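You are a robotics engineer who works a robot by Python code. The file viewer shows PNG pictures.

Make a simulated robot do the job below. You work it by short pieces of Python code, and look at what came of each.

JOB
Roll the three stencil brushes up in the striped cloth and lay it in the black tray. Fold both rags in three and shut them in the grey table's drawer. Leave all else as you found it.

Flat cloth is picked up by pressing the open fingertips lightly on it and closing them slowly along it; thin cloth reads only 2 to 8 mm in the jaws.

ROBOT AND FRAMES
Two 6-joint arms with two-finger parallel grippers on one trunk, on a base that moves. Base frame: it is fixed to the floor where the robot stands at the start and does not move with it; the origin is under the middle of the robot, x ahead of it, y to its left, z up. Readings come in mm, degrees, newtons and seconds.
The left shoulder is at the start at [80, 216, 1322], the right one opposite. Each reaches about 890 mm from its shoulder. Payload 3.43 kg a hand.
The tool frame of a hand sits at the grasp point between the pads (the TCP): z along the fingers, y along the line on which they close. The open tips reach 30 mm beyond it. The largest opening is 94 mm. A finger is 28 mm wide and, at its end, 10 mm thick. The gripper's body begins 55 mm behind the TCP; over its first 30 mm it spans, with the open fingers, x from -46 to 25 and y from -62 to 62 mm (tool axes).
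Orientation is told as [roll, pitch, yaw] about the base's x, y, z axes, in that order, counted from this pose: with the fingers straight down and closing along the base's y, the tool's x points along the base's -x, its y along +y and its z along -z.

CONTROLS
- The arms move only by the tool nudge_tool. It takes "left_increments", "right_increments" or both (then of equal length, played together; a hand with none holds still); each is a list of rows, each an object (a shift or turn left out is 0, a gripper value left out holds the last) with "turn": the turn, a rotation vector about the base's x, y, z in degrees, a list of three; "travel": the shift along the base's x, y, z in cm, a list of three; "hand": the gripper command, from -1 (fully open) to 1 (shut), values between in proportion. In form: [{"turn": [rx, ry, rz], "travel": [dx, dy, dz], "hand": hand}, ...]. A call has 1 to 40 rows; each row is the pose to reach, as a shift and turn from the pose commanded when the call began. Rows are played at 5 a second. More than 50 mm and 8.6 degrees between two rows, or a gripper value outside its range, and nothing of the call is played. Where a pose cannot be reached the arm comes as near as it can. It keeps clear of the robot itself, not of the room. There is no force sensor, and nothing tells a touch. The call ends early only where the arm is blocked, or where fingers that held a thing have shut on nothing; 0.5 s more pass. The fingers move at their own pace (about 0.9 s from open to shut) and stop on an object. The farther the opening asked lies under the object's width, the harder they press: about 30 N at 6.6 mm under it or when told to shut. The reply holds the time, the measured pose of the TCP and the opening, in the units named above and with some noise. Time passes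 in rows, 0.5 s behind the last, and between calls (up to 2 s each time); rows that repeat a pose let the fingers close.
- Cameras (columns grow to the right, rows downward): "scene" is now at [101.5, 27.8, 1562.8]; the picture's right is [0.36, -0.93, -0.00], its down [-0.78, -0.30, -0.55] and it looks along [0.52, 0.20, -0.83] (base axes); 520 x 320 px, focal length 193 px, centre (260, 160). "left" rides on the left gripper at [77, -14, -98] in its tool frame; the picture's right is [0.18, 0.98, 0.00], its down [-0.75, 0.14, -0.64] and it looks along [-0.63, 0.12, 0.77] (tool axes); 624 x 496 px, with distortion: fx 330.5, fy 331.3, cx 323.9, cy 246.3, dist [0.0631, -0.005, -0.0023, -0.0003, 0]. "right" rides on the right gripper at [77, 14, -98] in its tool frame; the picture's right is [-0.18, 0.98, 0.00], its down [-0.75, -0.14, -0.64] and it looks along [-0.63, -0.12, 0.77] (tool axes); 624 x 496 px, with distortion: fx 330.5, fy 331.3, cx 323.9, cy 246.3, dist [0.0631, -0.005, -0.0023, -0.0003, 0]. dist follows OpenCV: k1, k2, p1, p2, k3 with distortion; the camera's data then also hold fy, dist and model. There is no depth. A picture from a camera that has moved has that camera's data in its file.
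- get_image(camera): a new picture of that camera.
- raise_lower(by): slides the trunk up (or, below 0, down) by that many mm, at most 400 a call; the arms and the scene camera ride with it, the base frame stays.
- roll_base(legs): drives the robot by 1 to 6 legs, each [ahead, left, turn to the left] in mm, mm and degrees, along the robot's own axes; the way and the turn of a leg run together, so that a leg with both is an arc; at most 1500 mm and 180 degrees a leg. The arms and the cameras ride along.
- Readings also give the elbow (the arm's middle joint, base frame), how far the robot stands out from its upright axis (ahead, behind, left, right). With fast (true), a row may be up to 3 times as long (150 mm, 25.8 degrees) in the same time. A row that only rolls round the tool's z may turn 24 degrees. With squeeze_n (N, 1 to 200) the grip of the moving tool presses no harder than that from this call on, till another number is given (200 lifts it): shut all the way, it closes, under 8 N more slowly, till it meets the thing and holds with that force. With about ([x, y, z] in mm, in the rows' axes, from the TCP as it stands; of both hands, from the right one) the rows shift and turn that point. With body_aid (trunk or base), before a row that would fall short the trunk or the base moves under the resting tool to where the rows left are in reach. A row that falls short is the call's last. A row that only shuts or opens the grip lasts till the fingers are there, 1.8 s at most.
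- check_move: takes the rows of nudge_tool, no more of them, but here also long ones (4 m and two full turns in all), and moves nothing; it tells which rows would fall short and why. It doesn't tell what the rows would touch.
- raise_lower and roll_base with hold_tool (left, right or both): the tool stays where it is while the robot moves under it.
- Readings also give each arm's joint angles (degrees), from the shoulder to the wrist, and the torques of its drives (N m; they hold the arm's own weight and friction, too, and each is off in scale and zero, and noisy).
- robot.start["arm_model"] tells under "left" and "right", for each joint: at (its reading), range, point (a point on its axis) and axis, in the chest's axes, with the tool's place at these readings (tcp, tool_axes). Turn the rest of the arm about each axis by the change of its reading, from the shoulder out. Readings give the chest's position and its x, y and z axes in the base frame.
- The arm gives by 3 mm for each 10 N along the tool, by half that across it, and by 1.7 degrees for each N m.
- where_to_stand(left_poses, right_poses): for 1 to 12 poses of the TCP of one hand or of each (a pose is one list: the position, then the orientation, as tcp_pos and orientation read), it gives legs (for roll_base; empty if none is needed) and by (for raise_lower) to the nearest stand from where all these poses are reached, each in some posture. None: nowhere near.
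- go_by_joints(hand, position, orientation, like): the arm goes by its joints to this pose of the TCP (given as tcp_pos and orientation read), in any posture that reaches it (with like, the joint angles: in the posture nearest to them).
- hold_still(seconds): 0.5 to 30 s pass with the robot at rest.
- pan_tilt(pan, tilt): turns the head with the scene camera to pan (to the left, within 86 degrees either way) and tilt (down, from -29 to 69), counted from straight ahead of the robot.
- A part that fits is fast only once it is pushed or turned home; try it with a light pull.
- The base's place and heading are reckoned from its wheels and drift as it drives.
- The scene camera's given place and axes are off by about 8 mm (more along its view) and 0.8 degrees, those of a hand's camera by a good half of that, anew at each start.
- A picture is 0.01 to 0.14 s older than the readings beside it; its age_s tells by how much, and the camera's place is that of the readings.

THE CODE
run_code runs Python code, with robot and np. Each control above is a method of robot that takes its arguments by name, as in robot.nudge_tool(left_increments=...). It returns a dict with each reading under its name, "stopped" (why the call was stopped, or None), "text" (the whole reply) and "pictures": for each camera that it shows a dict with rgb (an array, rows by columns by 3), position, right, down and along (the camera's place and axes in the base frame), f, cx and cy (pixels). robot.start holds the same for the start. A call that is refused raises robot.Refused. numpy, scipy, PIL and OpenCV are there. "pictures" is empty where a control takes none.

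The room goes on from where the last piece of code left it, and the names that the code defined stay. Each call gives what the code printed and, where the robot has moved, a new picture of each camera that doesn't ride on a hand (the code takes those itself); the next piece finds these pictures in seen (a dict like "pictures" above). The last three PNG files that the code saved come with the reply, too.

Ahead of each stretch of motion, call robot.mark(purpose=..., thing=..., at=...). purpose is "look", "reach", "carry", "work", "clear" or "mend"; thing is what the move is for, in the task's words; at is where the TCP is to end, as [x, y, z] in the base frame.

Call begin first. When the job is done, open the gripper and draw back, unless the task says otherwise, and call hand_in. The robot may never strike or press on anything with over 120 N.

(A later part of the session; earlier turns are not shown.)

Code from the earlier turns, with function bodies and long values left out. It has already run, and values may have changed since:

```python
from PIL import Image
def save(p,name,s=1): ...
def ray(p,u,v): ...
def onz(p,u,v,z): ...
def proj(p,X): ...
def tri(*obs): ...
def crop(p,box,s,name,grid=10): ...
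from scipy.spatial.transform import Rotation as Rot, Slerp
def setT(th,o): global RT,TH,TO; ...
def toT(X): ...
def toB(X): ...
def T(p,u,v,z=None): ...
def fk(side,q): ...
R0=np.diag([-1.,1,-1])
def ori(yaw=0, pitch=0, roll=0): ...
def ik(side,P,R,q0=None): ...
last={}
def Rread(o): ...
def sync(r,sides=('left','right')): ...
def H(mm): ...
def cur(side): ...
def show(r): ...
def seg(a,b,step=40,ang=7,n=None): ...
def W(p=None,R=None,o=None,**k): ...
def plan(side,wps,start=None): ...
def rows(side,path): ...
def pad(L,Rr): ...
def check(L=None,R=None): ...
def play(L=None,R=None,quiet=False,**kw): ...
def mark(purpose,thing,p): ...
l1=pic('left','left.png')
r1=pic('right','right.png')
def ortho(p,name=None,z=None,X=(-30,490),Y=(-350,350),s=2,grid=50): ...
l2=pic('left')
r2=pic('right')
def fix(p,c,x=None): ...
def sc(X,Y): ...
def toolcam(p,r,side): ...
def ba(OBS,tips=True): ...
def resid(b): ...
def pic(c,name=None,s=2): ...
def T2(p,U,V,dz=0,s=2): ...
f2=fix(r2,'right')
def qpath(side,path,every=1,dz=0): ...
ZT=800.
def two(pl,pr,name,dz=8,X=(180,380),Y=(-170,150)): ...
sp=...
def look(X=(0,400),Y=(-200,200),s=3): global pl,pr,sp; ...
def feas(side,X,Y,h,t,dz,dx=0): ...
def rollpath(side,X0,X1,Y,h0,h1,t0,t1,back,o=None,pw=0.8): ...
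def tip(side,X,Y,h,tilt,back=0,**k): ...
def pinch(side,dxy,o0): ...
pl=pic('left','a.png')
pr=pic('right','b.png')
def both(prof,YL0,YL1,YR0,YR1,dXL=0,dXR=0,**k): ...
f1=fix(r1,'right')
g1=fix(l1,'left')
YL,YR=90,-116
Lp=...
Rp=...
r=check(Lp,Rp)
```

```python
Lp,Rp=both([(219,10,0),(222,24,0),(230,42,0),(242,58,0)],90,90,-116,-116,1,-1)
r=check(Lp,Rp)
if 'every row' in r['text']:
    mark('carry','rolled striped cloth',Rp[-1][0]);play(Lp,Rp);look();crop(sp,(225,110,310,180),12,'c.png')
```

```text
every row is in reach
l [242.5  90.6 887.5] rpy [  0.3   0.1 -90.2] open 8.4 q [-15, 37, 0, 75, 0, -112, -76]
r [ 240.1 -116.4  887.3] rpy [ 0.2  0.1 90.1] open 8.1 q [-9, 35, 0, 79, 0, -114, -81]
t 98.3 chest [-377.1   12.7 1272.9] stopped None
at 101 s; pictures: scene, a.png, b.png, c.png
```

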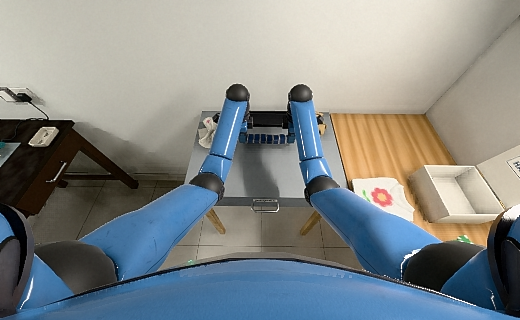

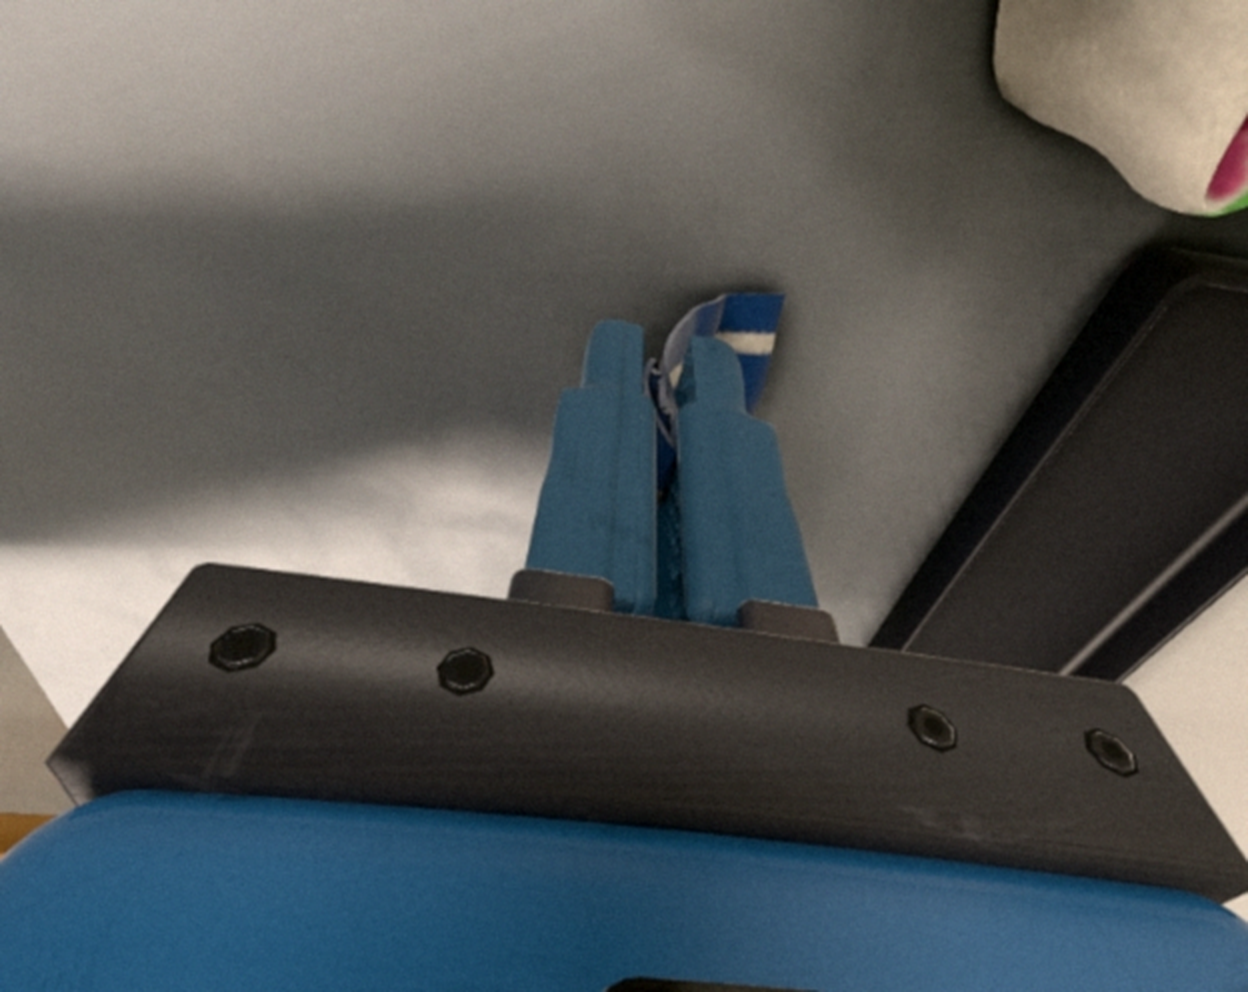

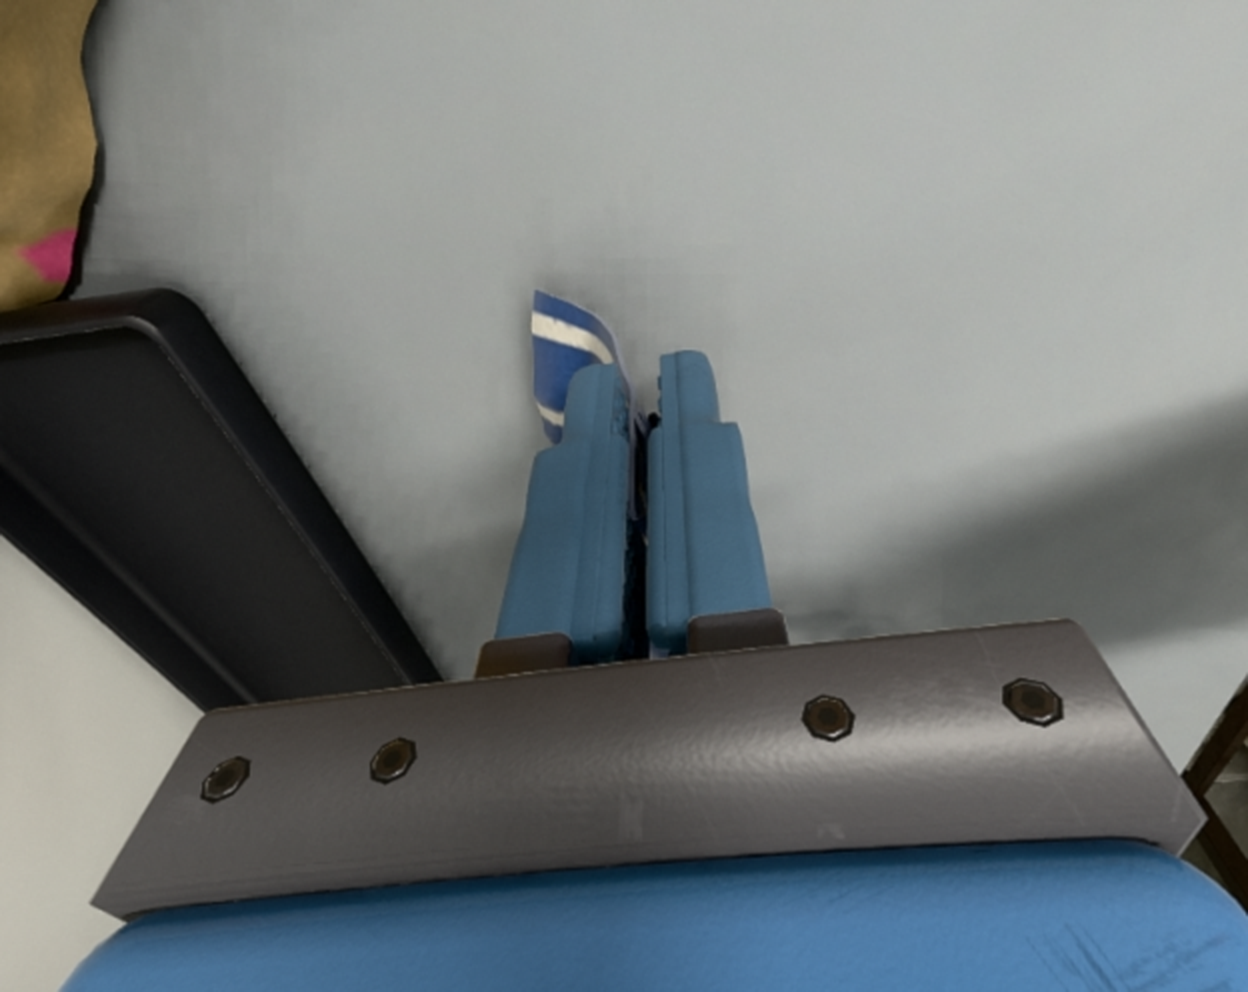

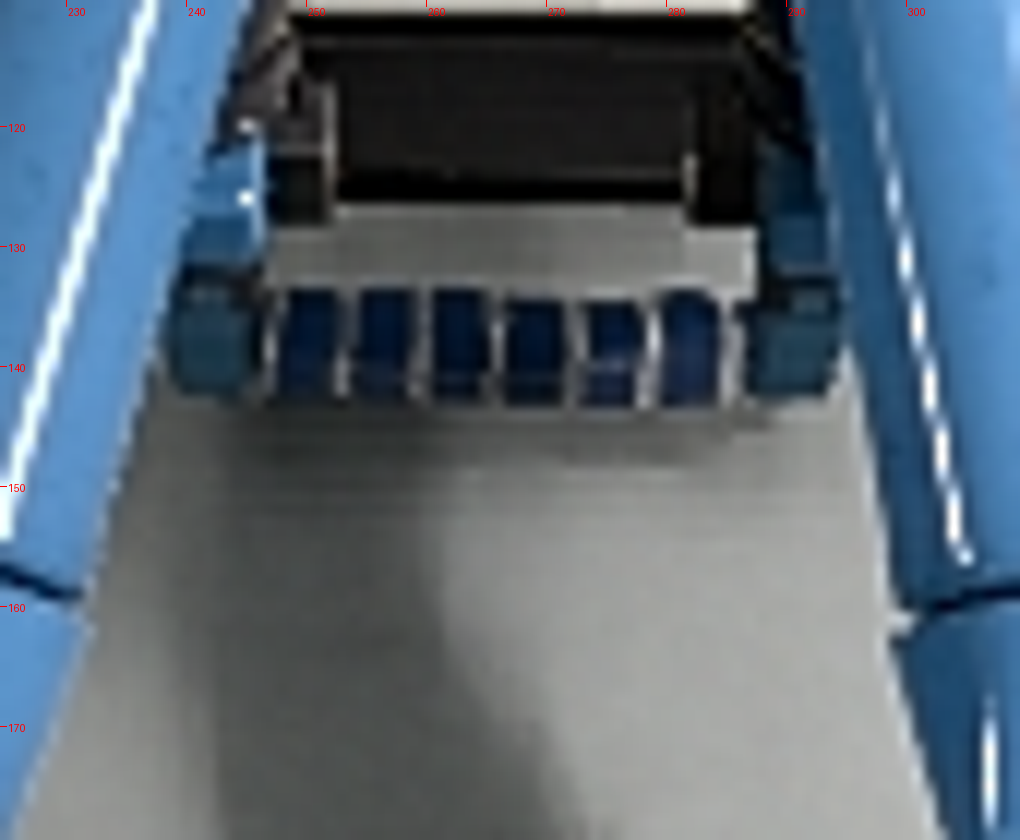

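```python
prof=[(270,57,0),(300,55,-3),(330,51,-8),(356,45,-13),(378,40,-18),(398,35,-22),(414,29,-26),(425,22,-28),(430,15,-29)]
Lp,Rp=both(prof,90,92,-116,-114,0,-1)
r=check(Lp,Rp)
if 'every row' in r['text']:
    mark('carry','rolled striped cloth',Rp[-1][0]);play(Lp,Rp);look();crop(sp,(225,95,310,160),12,'c.png')
```

```text
every row is in reach
l [415.4  92.6 839.6] rpy [ 29.1   0.4 -90. ] open 8.4 q [-13, 55, 0, 28, -8, -55, -74]
r [ 414.  -114.   840.4] rpy [-28.6   0.3  89.7] open 8.1 q [-8, 50, 0, 38, -5, -60, -80]
t 105.9 chest [-376.5   12.7 1272.9] stopped None
at 109 s; pictures: scene, a.png, b.png, c.png
```

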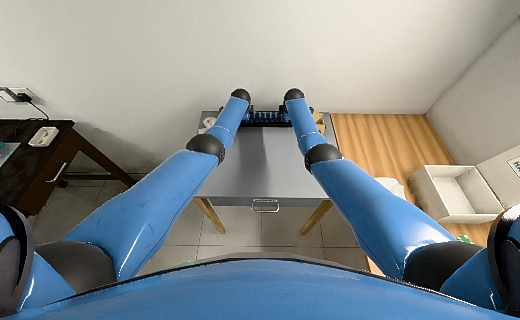

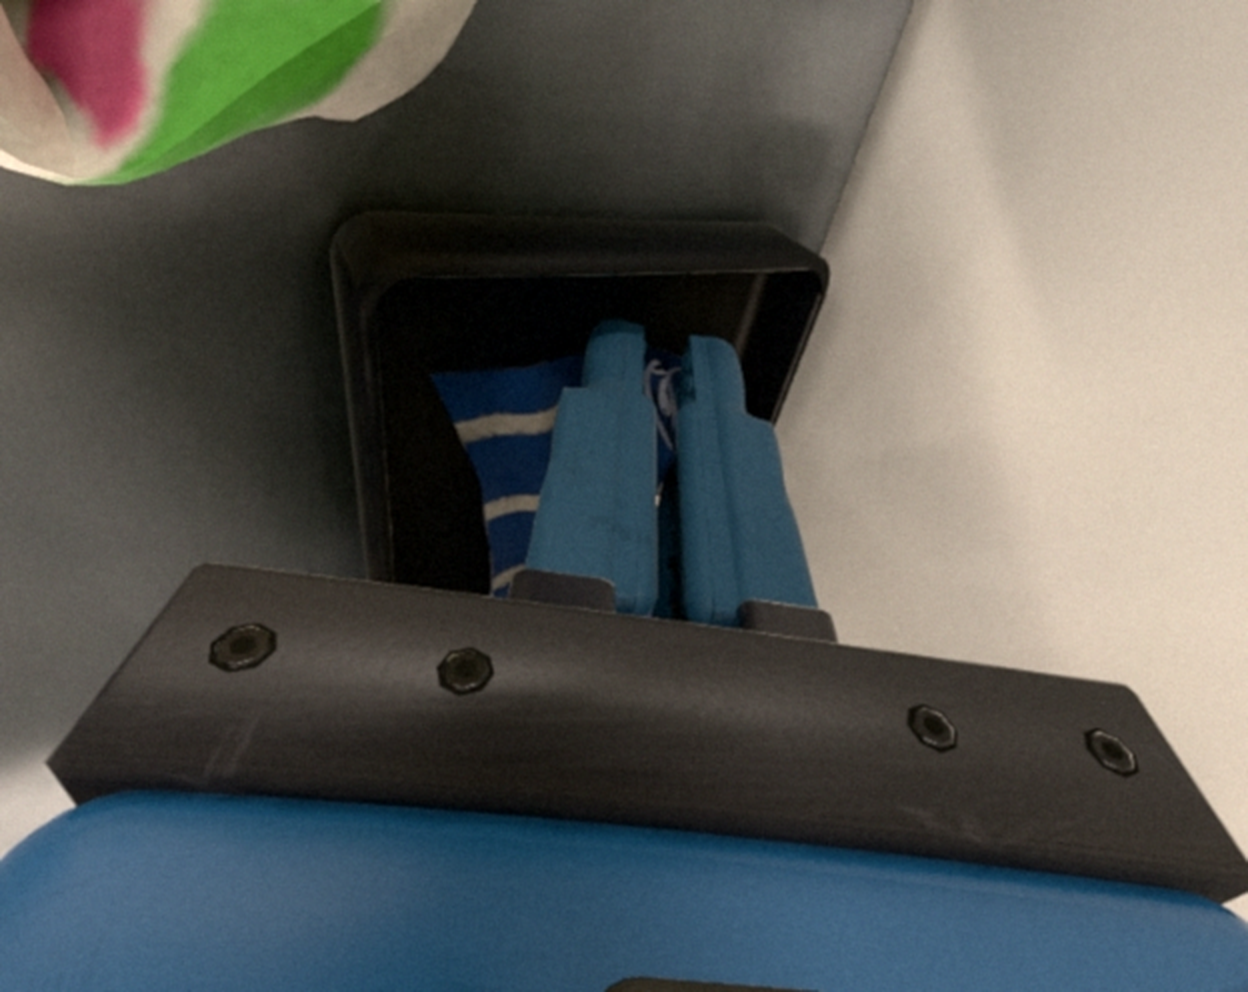

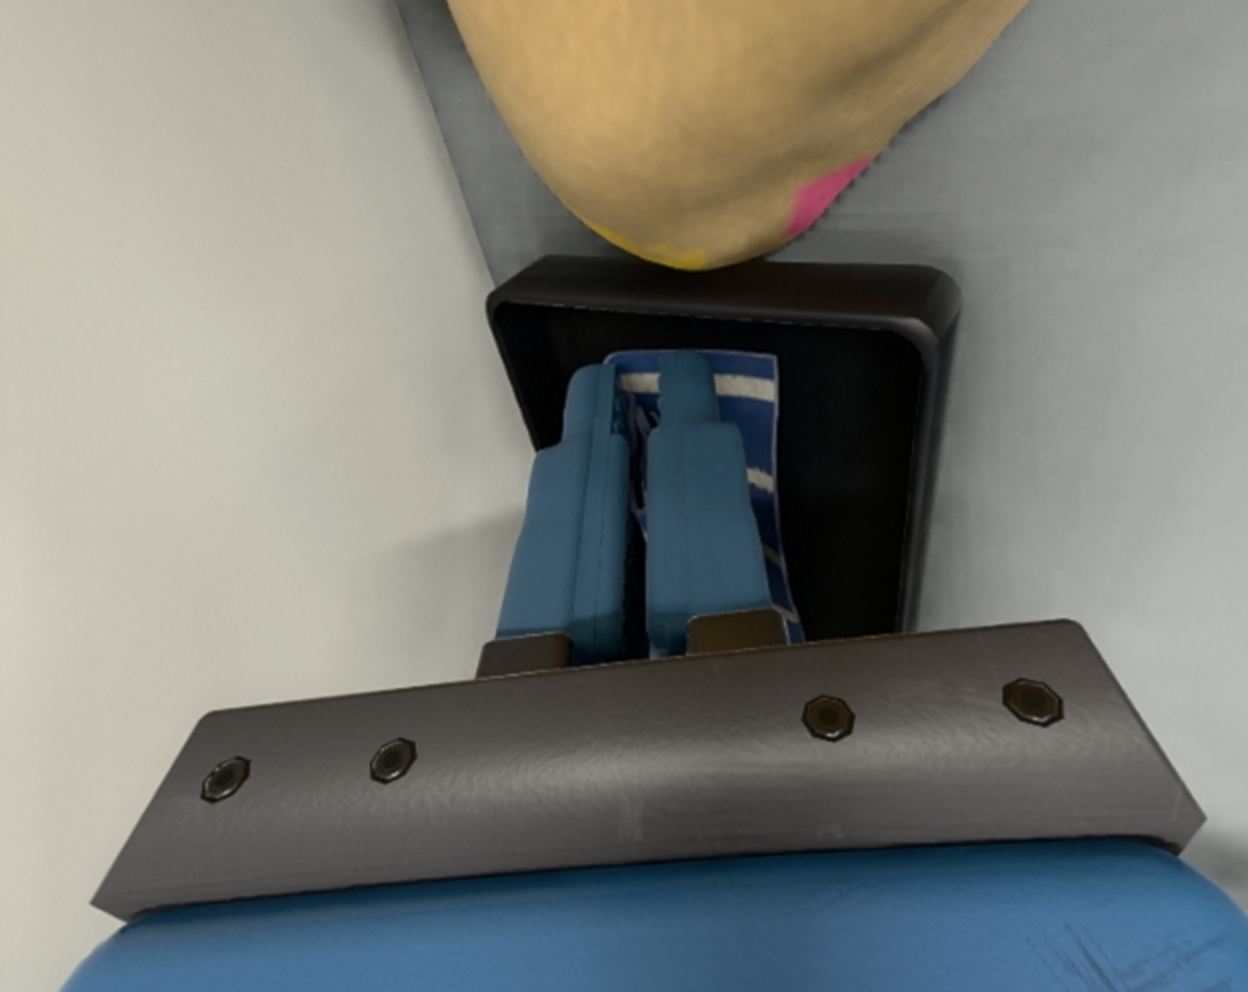

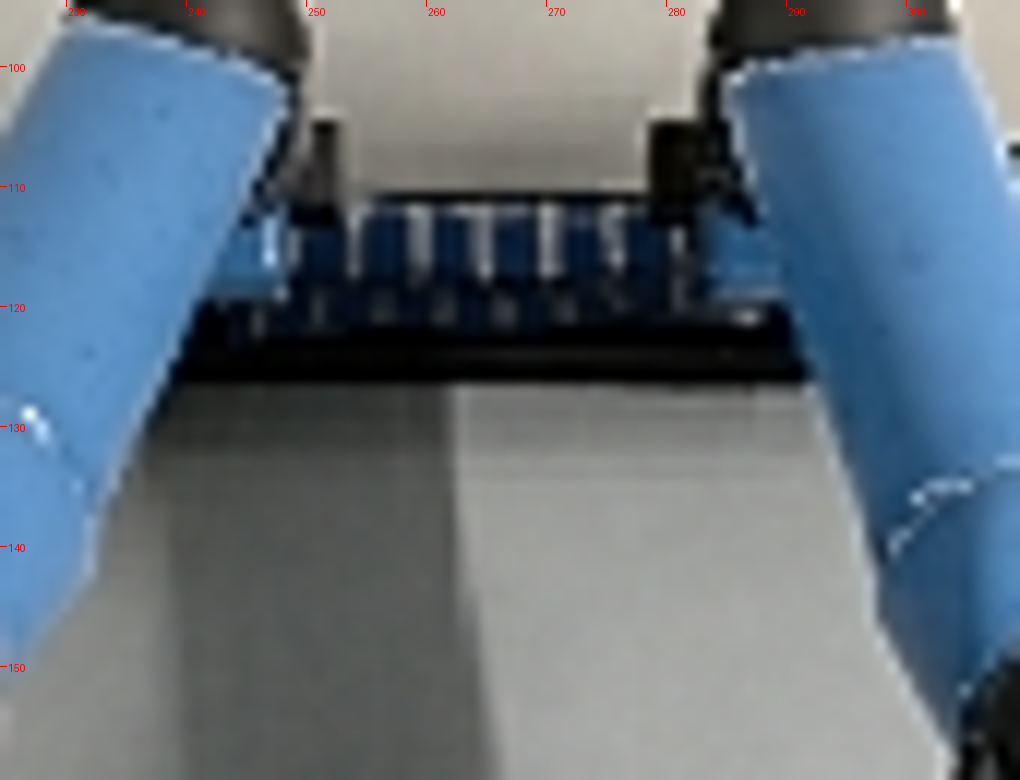

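```python
Lp,Rp=both([(426,15,-36),(421,16,-43)],92,92,-114,-114,0,-1)
mark('work','rolled striped cloth',Rp[-1][0]);play(Lp,Rp,quiet=True)
def rel(side,Y,s):
    return plan(side,[tip(side,422,Y,18,-42,o=18,n=1),tip(side,422,Y,21,-40,o=25,n=1),tip(side,417,Y+s*5,33,-38,n=1),tip(side,402,Y+s*12,58,-34,n=1),tip(side,375,Y+s*22,90,-28,n=1)])
Lp,Rp=rel('left',92,1),rel('right',-114,-1)
r=check(Lp,Rp)
if 'every row' in r['text']:
    mark('clear','rolled striped cloth',Rp[-1][0]);play(Lp,Rp);look();crop(sp,(225,95,310,160),12,'c.png')
```

```text
every row is in reach
l [360.6 114.5 915.8] rpy [ 28.2   0.2 -90.3] open 25.1 q [-12, 40, 0, 70, -6, -83, -79]
r [ 360.5 -135.4  915.4] rpy [-27.8   0.1  90.1] open 25.1 q [-6, 39, 0, 73, -3, -84, -84]
t 112.4 chest [-376.7   12.7 1272.9] stopped None
at 112 s; pictures: scene, a.png, b.png, c.png
```

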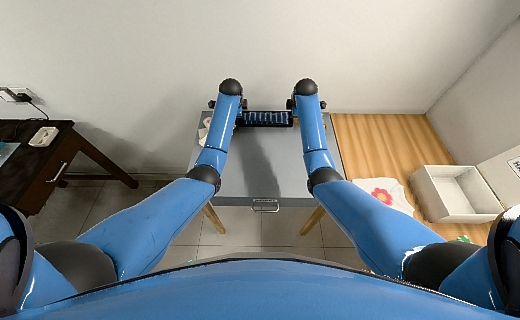

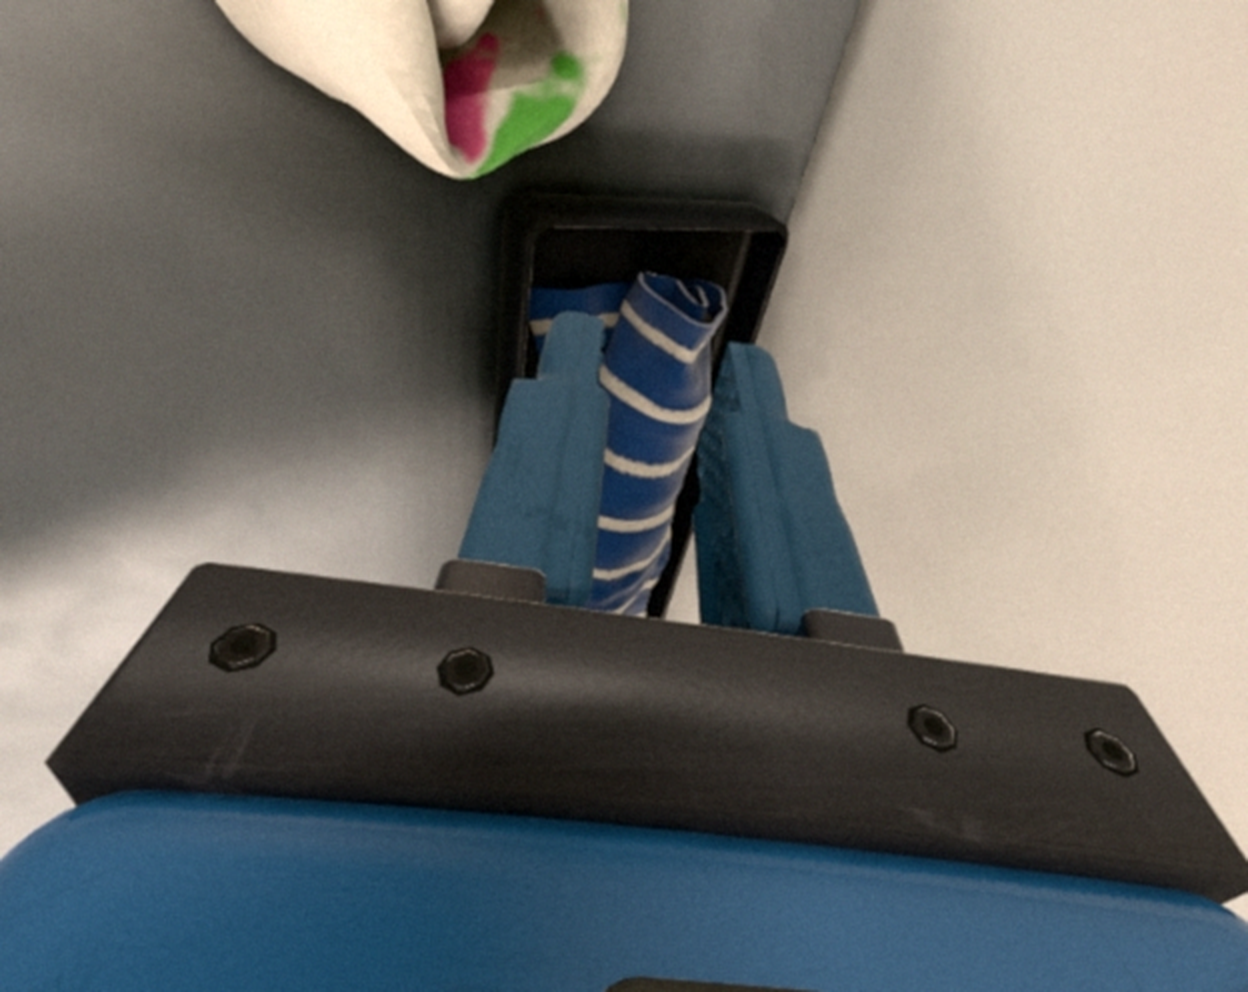

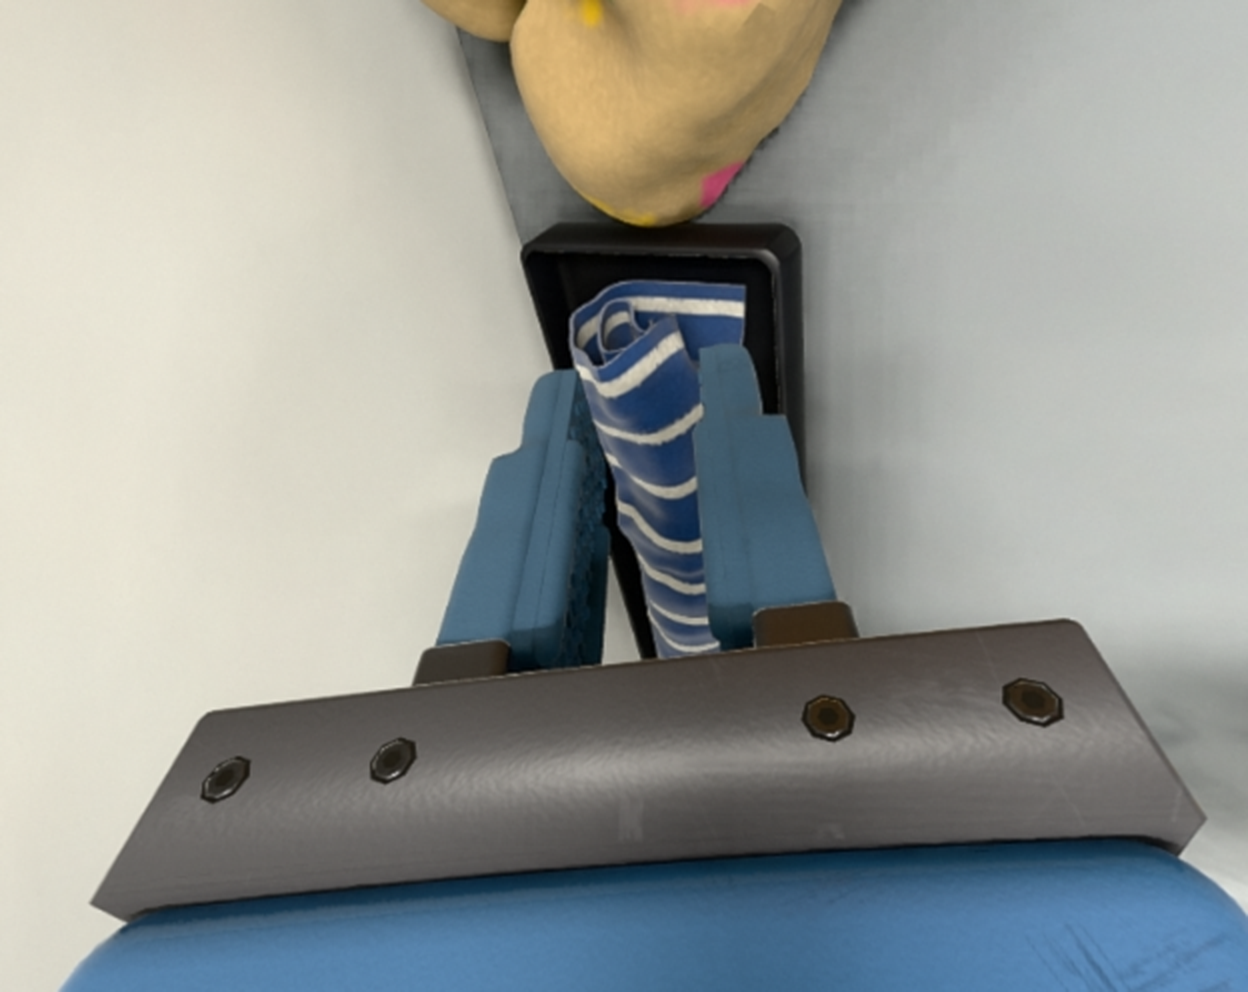

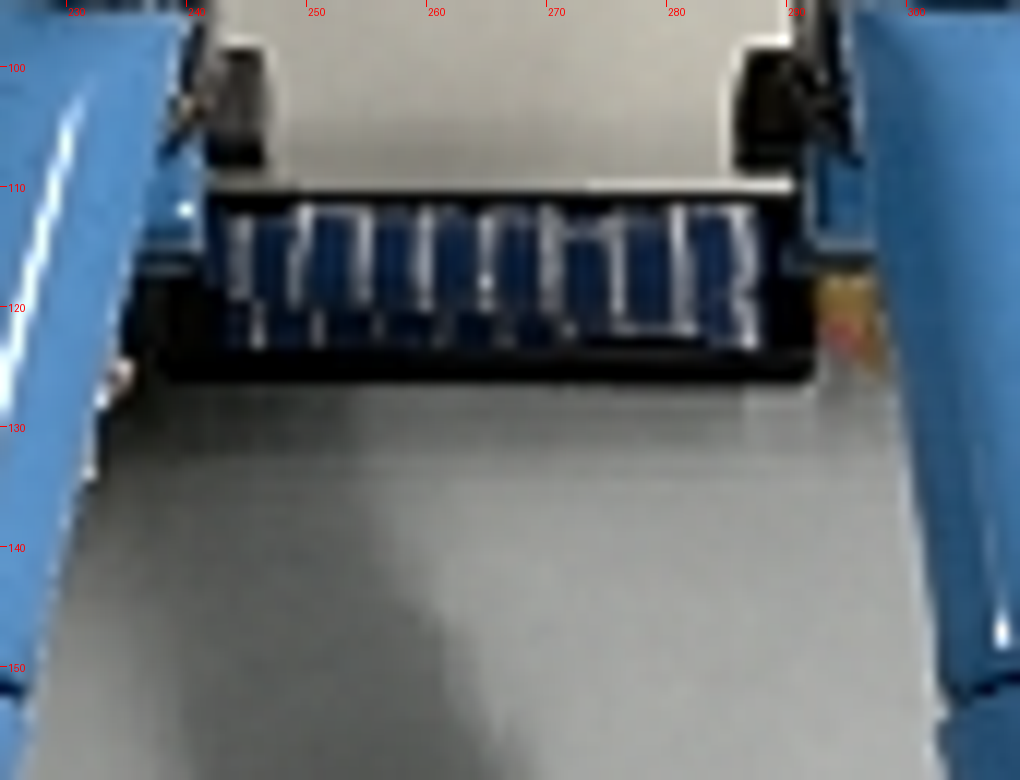

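```python
def zoom(p,box,s,flip=True):
    im=Image.fromarray(p['rgb']).crop(box);im=im.resize((im.width*s,im.height*s),Image.LANCZOS)
    return im.rotate(180) if flip else im
def tile(ims,name):
    W_=sum(i.width for i in ims);H_=max(i.height for i in ims);o=Image.new('RGB',(W_,H_));x=0
    for i in ims:o.paste(i,(x,0));x+=i.width
    o.save(name)
tile([zoom(l1,(210,125,370,255),5),zoom(l2,(200,190,360,320),5)],'a.png')
tile([zoom(r1,(270,165,400,275),6),zoom(r2,(275,225,405,325),6)],'b.png')
tile([zoom(pl,(250,110,400,240),5),zoom(pr,(255,110,405,240),5)],'c.png')
```

```text
at 112 s; pictures: a.png, b.png, c.png
```

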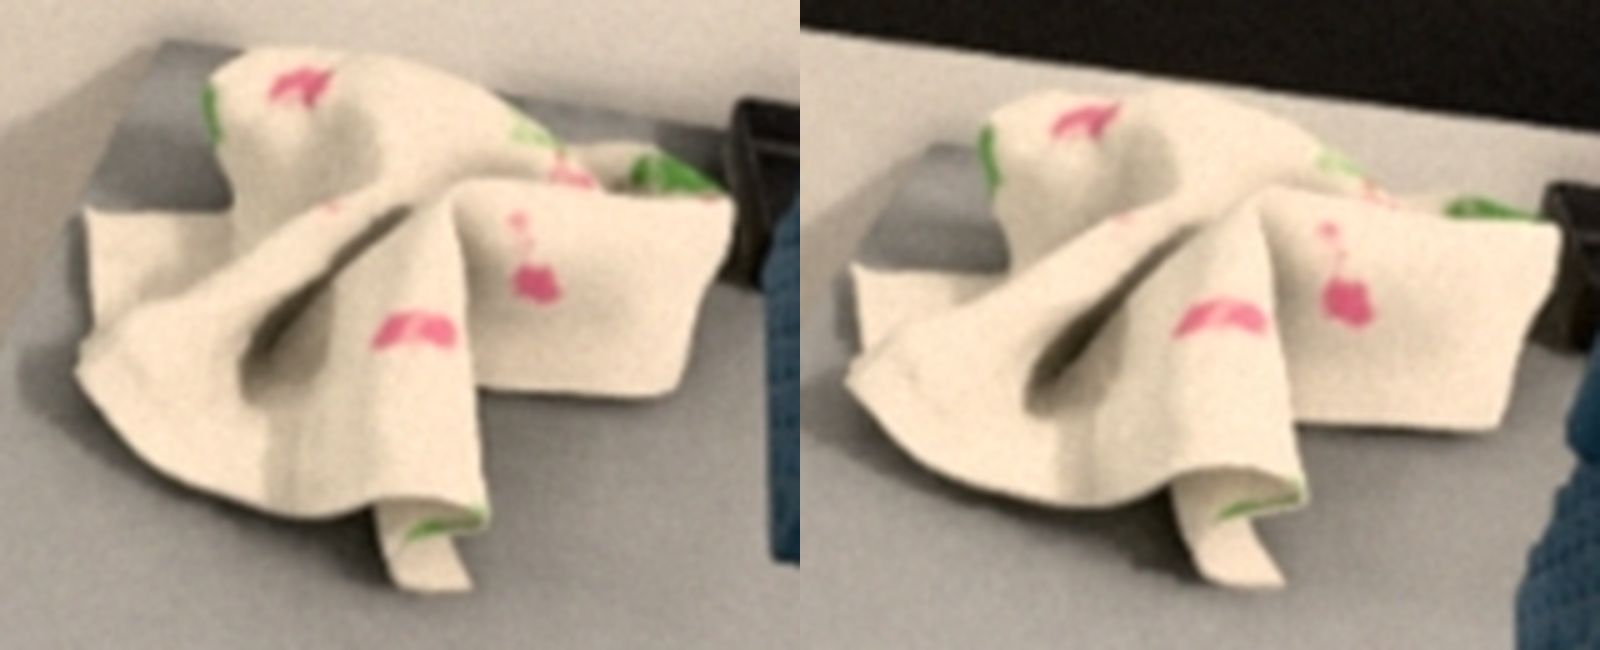

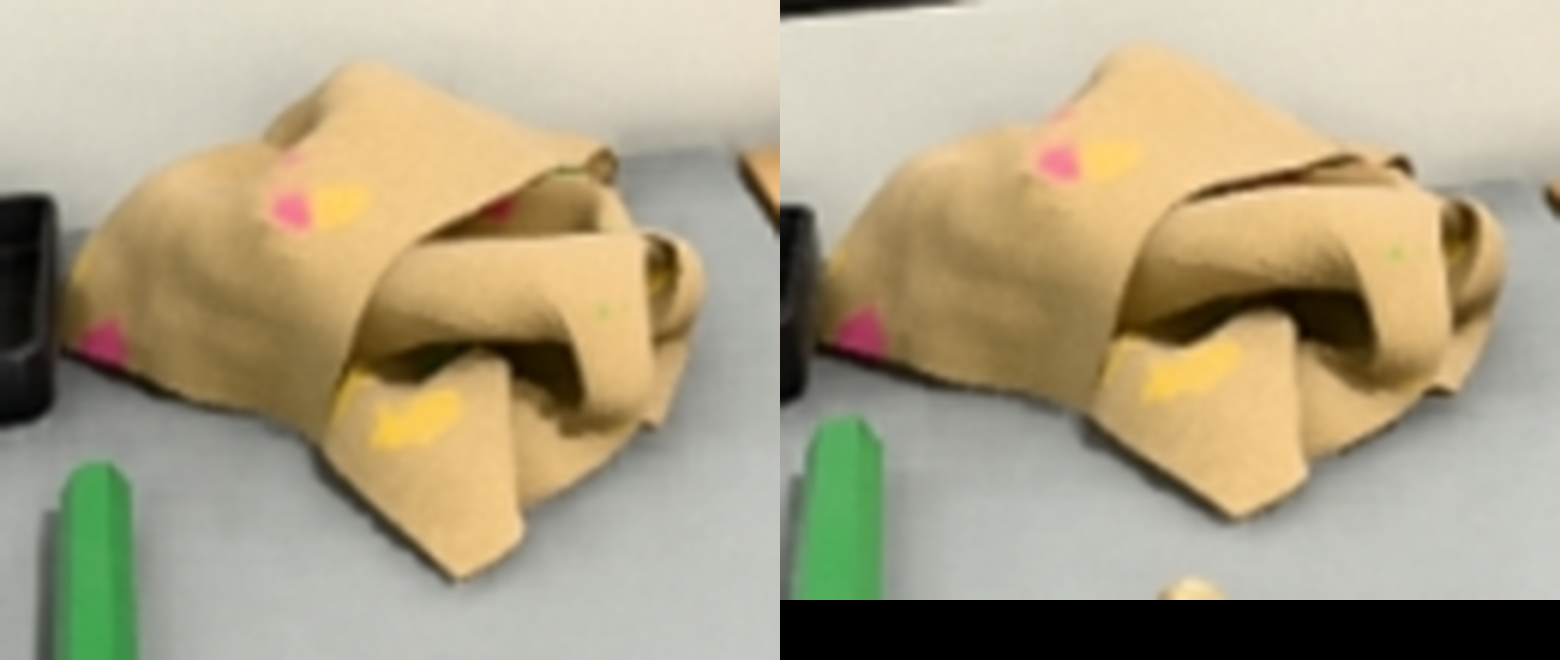

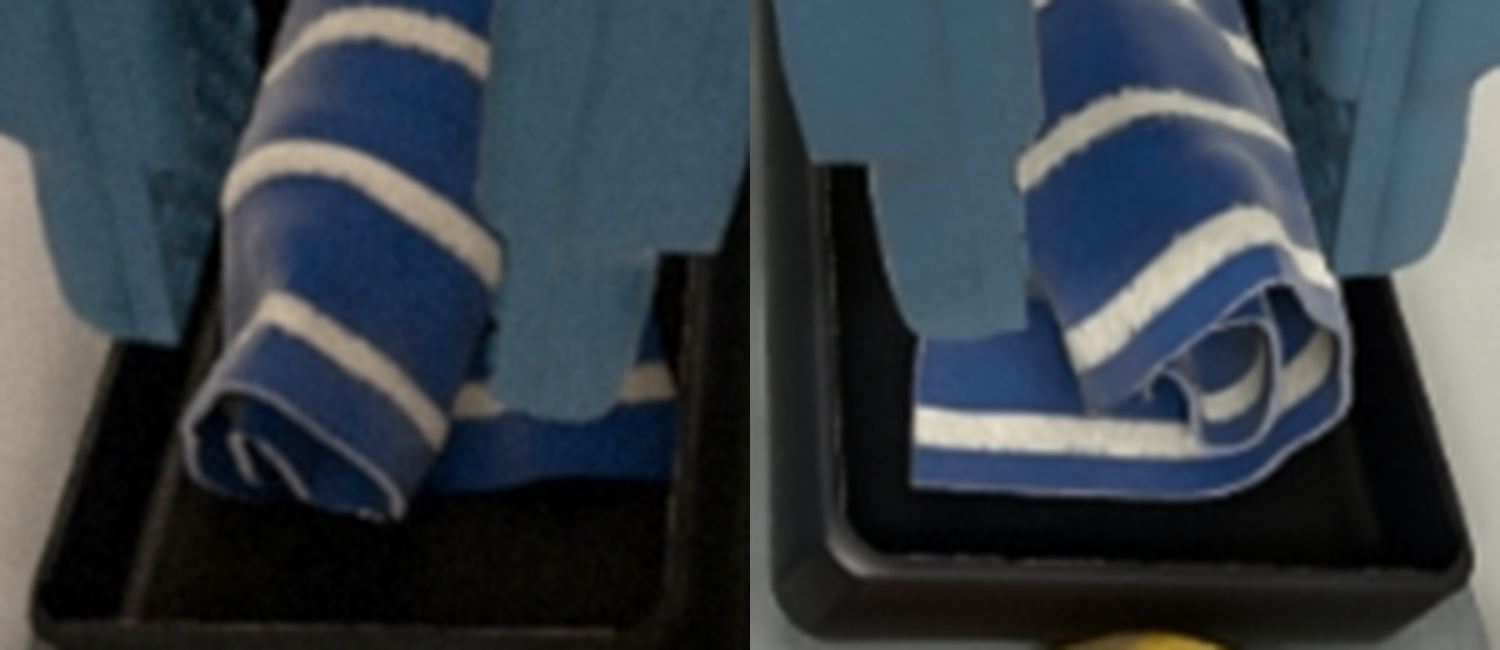

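```python
def lean(yaw,pitch,roll=0):
    # yaw, then pitch about the tool's own closing axis (negative: fingers point away from the camera side)
    return Rot.from_euler('ZYX',[yaw,pitch,roll],degrees=True).as_matrix()@R0
def tp(X,Y,h,R,**k): return W(np.array([X,Y,ZT+h])-R[:,2]*30,R,**k)
Lp=plan('left',[tp(330,292,125,lean(0,-15),o=40,ang=8.3)])
Rp=plan('right',[tp(205,120,105,lean(38,-25),o=40,ang=7,step=34)])
qpath('left',Lp,5);qpath('right',Rp,5)
r=check(Lp,Rp)
if 'every row' in r['text']:
    mark('reach','white rag',Lp[-1][0]);play(Lp,Rp);look(X=(100,480),Y=(-50,350))
```

```text
0 [357.4 130.2 919.9] [-11, 40, 0, 71, -6, -85, -72] 0.0
5 [339.8 211.1 936.9] [-3, 41, 0, 75, -4, -95, -39] 0.0
10 [322.2 292.  954. ] [6, 43, 0, 75, 2, -104, -6] 0.0
0 [ 342.5 -108.4  918.2] [-9, 37, 0, 77, -3, -88, -75] 0.0
5 [250.3  29.5 927. ] [-22, 32, 0, 89, 1, -98, -32] 0.0
8 [195.  112.2 932.2] [-31, 29, 0, 94, 3, -98, -5] 0.0
every row is in reach
l [320.8 292.1 953.6] rpy [  0.2 -15.   -0.1] open 40.2 q [6, 43, 0, 76, 2, -104, -6]
r [194.5 112.7 930.8] rpy [ -0.  -24.8  38.1] open 38.3 q [-32, 29, 0, 94, 3, -98, -5]
t 115.2 chest [-376.8   12.6 1272.9] stopped None
at 115 s; pictures: scene, a.png, b.png, c.png
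```

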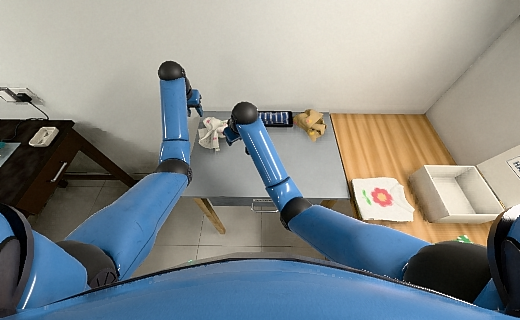

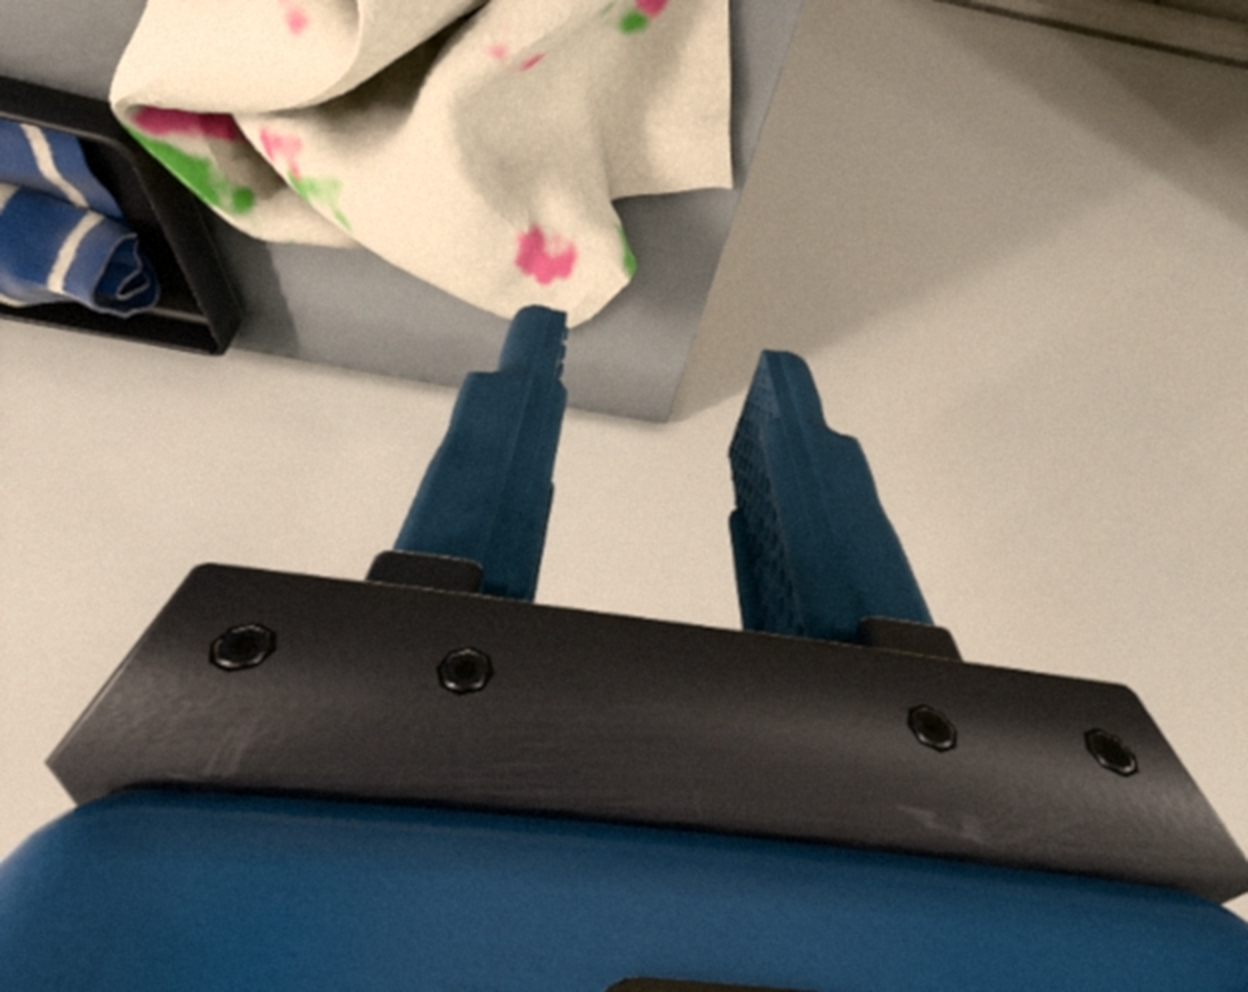

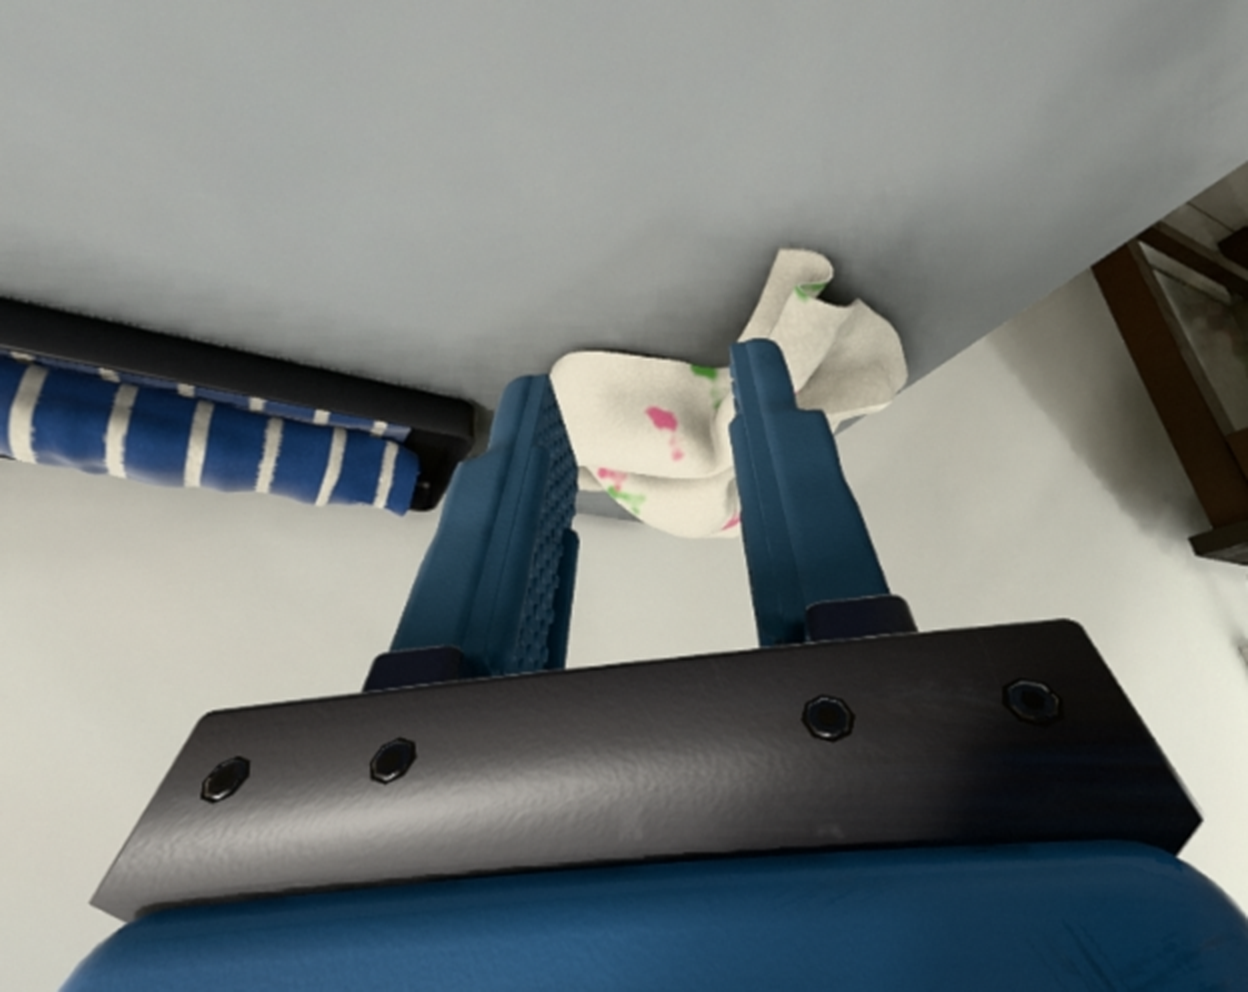

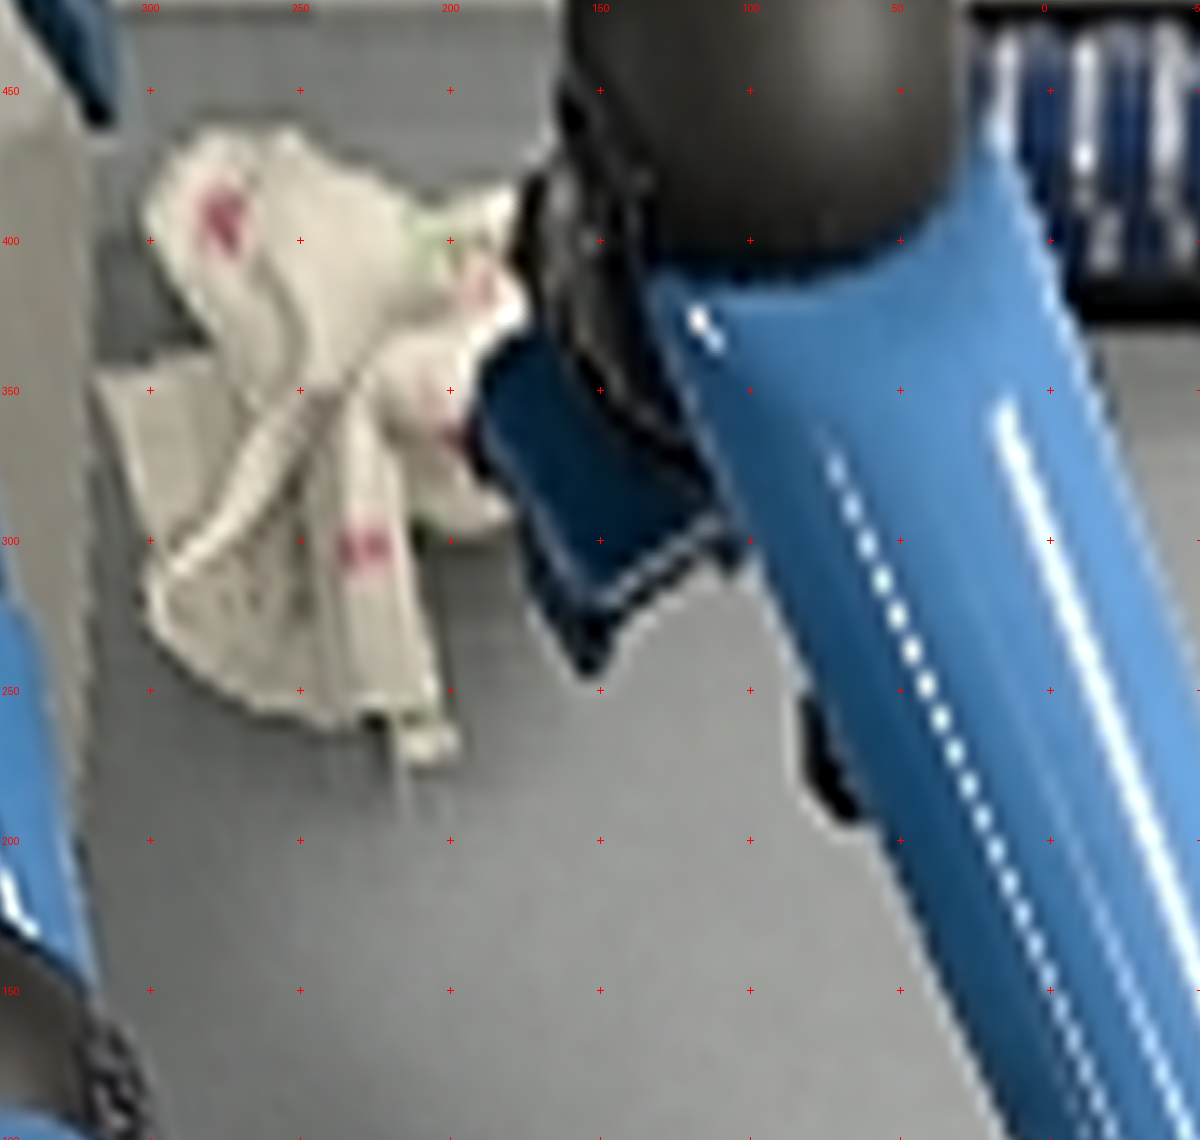

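```python
g2=fix(l2,'left');wl,wr=pl,pr
def tr2(*o):
    X,e=tri(*[(p,u/2-.25,v/2-.25) for p,u,v in o]);return toT(X),e
print('A',tr2((g1,552,274),(g2,527,406),(wr,779,249)))
print('B',tr2((g1,706,426),(g2,698,533),(wl,733,188)))
print('tube green',tr2((g1,546,299),(g2,518,440),(wr,793,291)))
print('left tip',tr2((g1,709,361),(g2,701,488)))
print('B region',[T2(wl,u,v,2) for u,v in [(733,188),(729,5),(612,198),(600,100)]])
tile([zoom(wr,(350,110,470,230),7),zoom(wl,(270,0,400,120),6)],'a.png')
ortho(wl,'b.png',z=ZT+2,X=(260,470),Y=(120,340),s=4,grid=20)
```

```text
A (array([231. , 199.6, 797.6]), [0.2, 0.5, 0.7])
B (array([351. , 317.8, 801.1]), [0.1, 1.1, 1.1])
tube green (array([227.6, 199.2, 819.1]), [0.8, 0.4, 0.5])
left tip (array([261.1, 296.8, 812.4]), [0.1, 0.1])
B region [array([350.4, 318.7, 802. ]), array([300.1, 302.4, 802. ]), array([363. , 277.4, 802. ]), array([331.9, 269.3, 802. ])]
at 115 s; pictures: a.png, b.png
```

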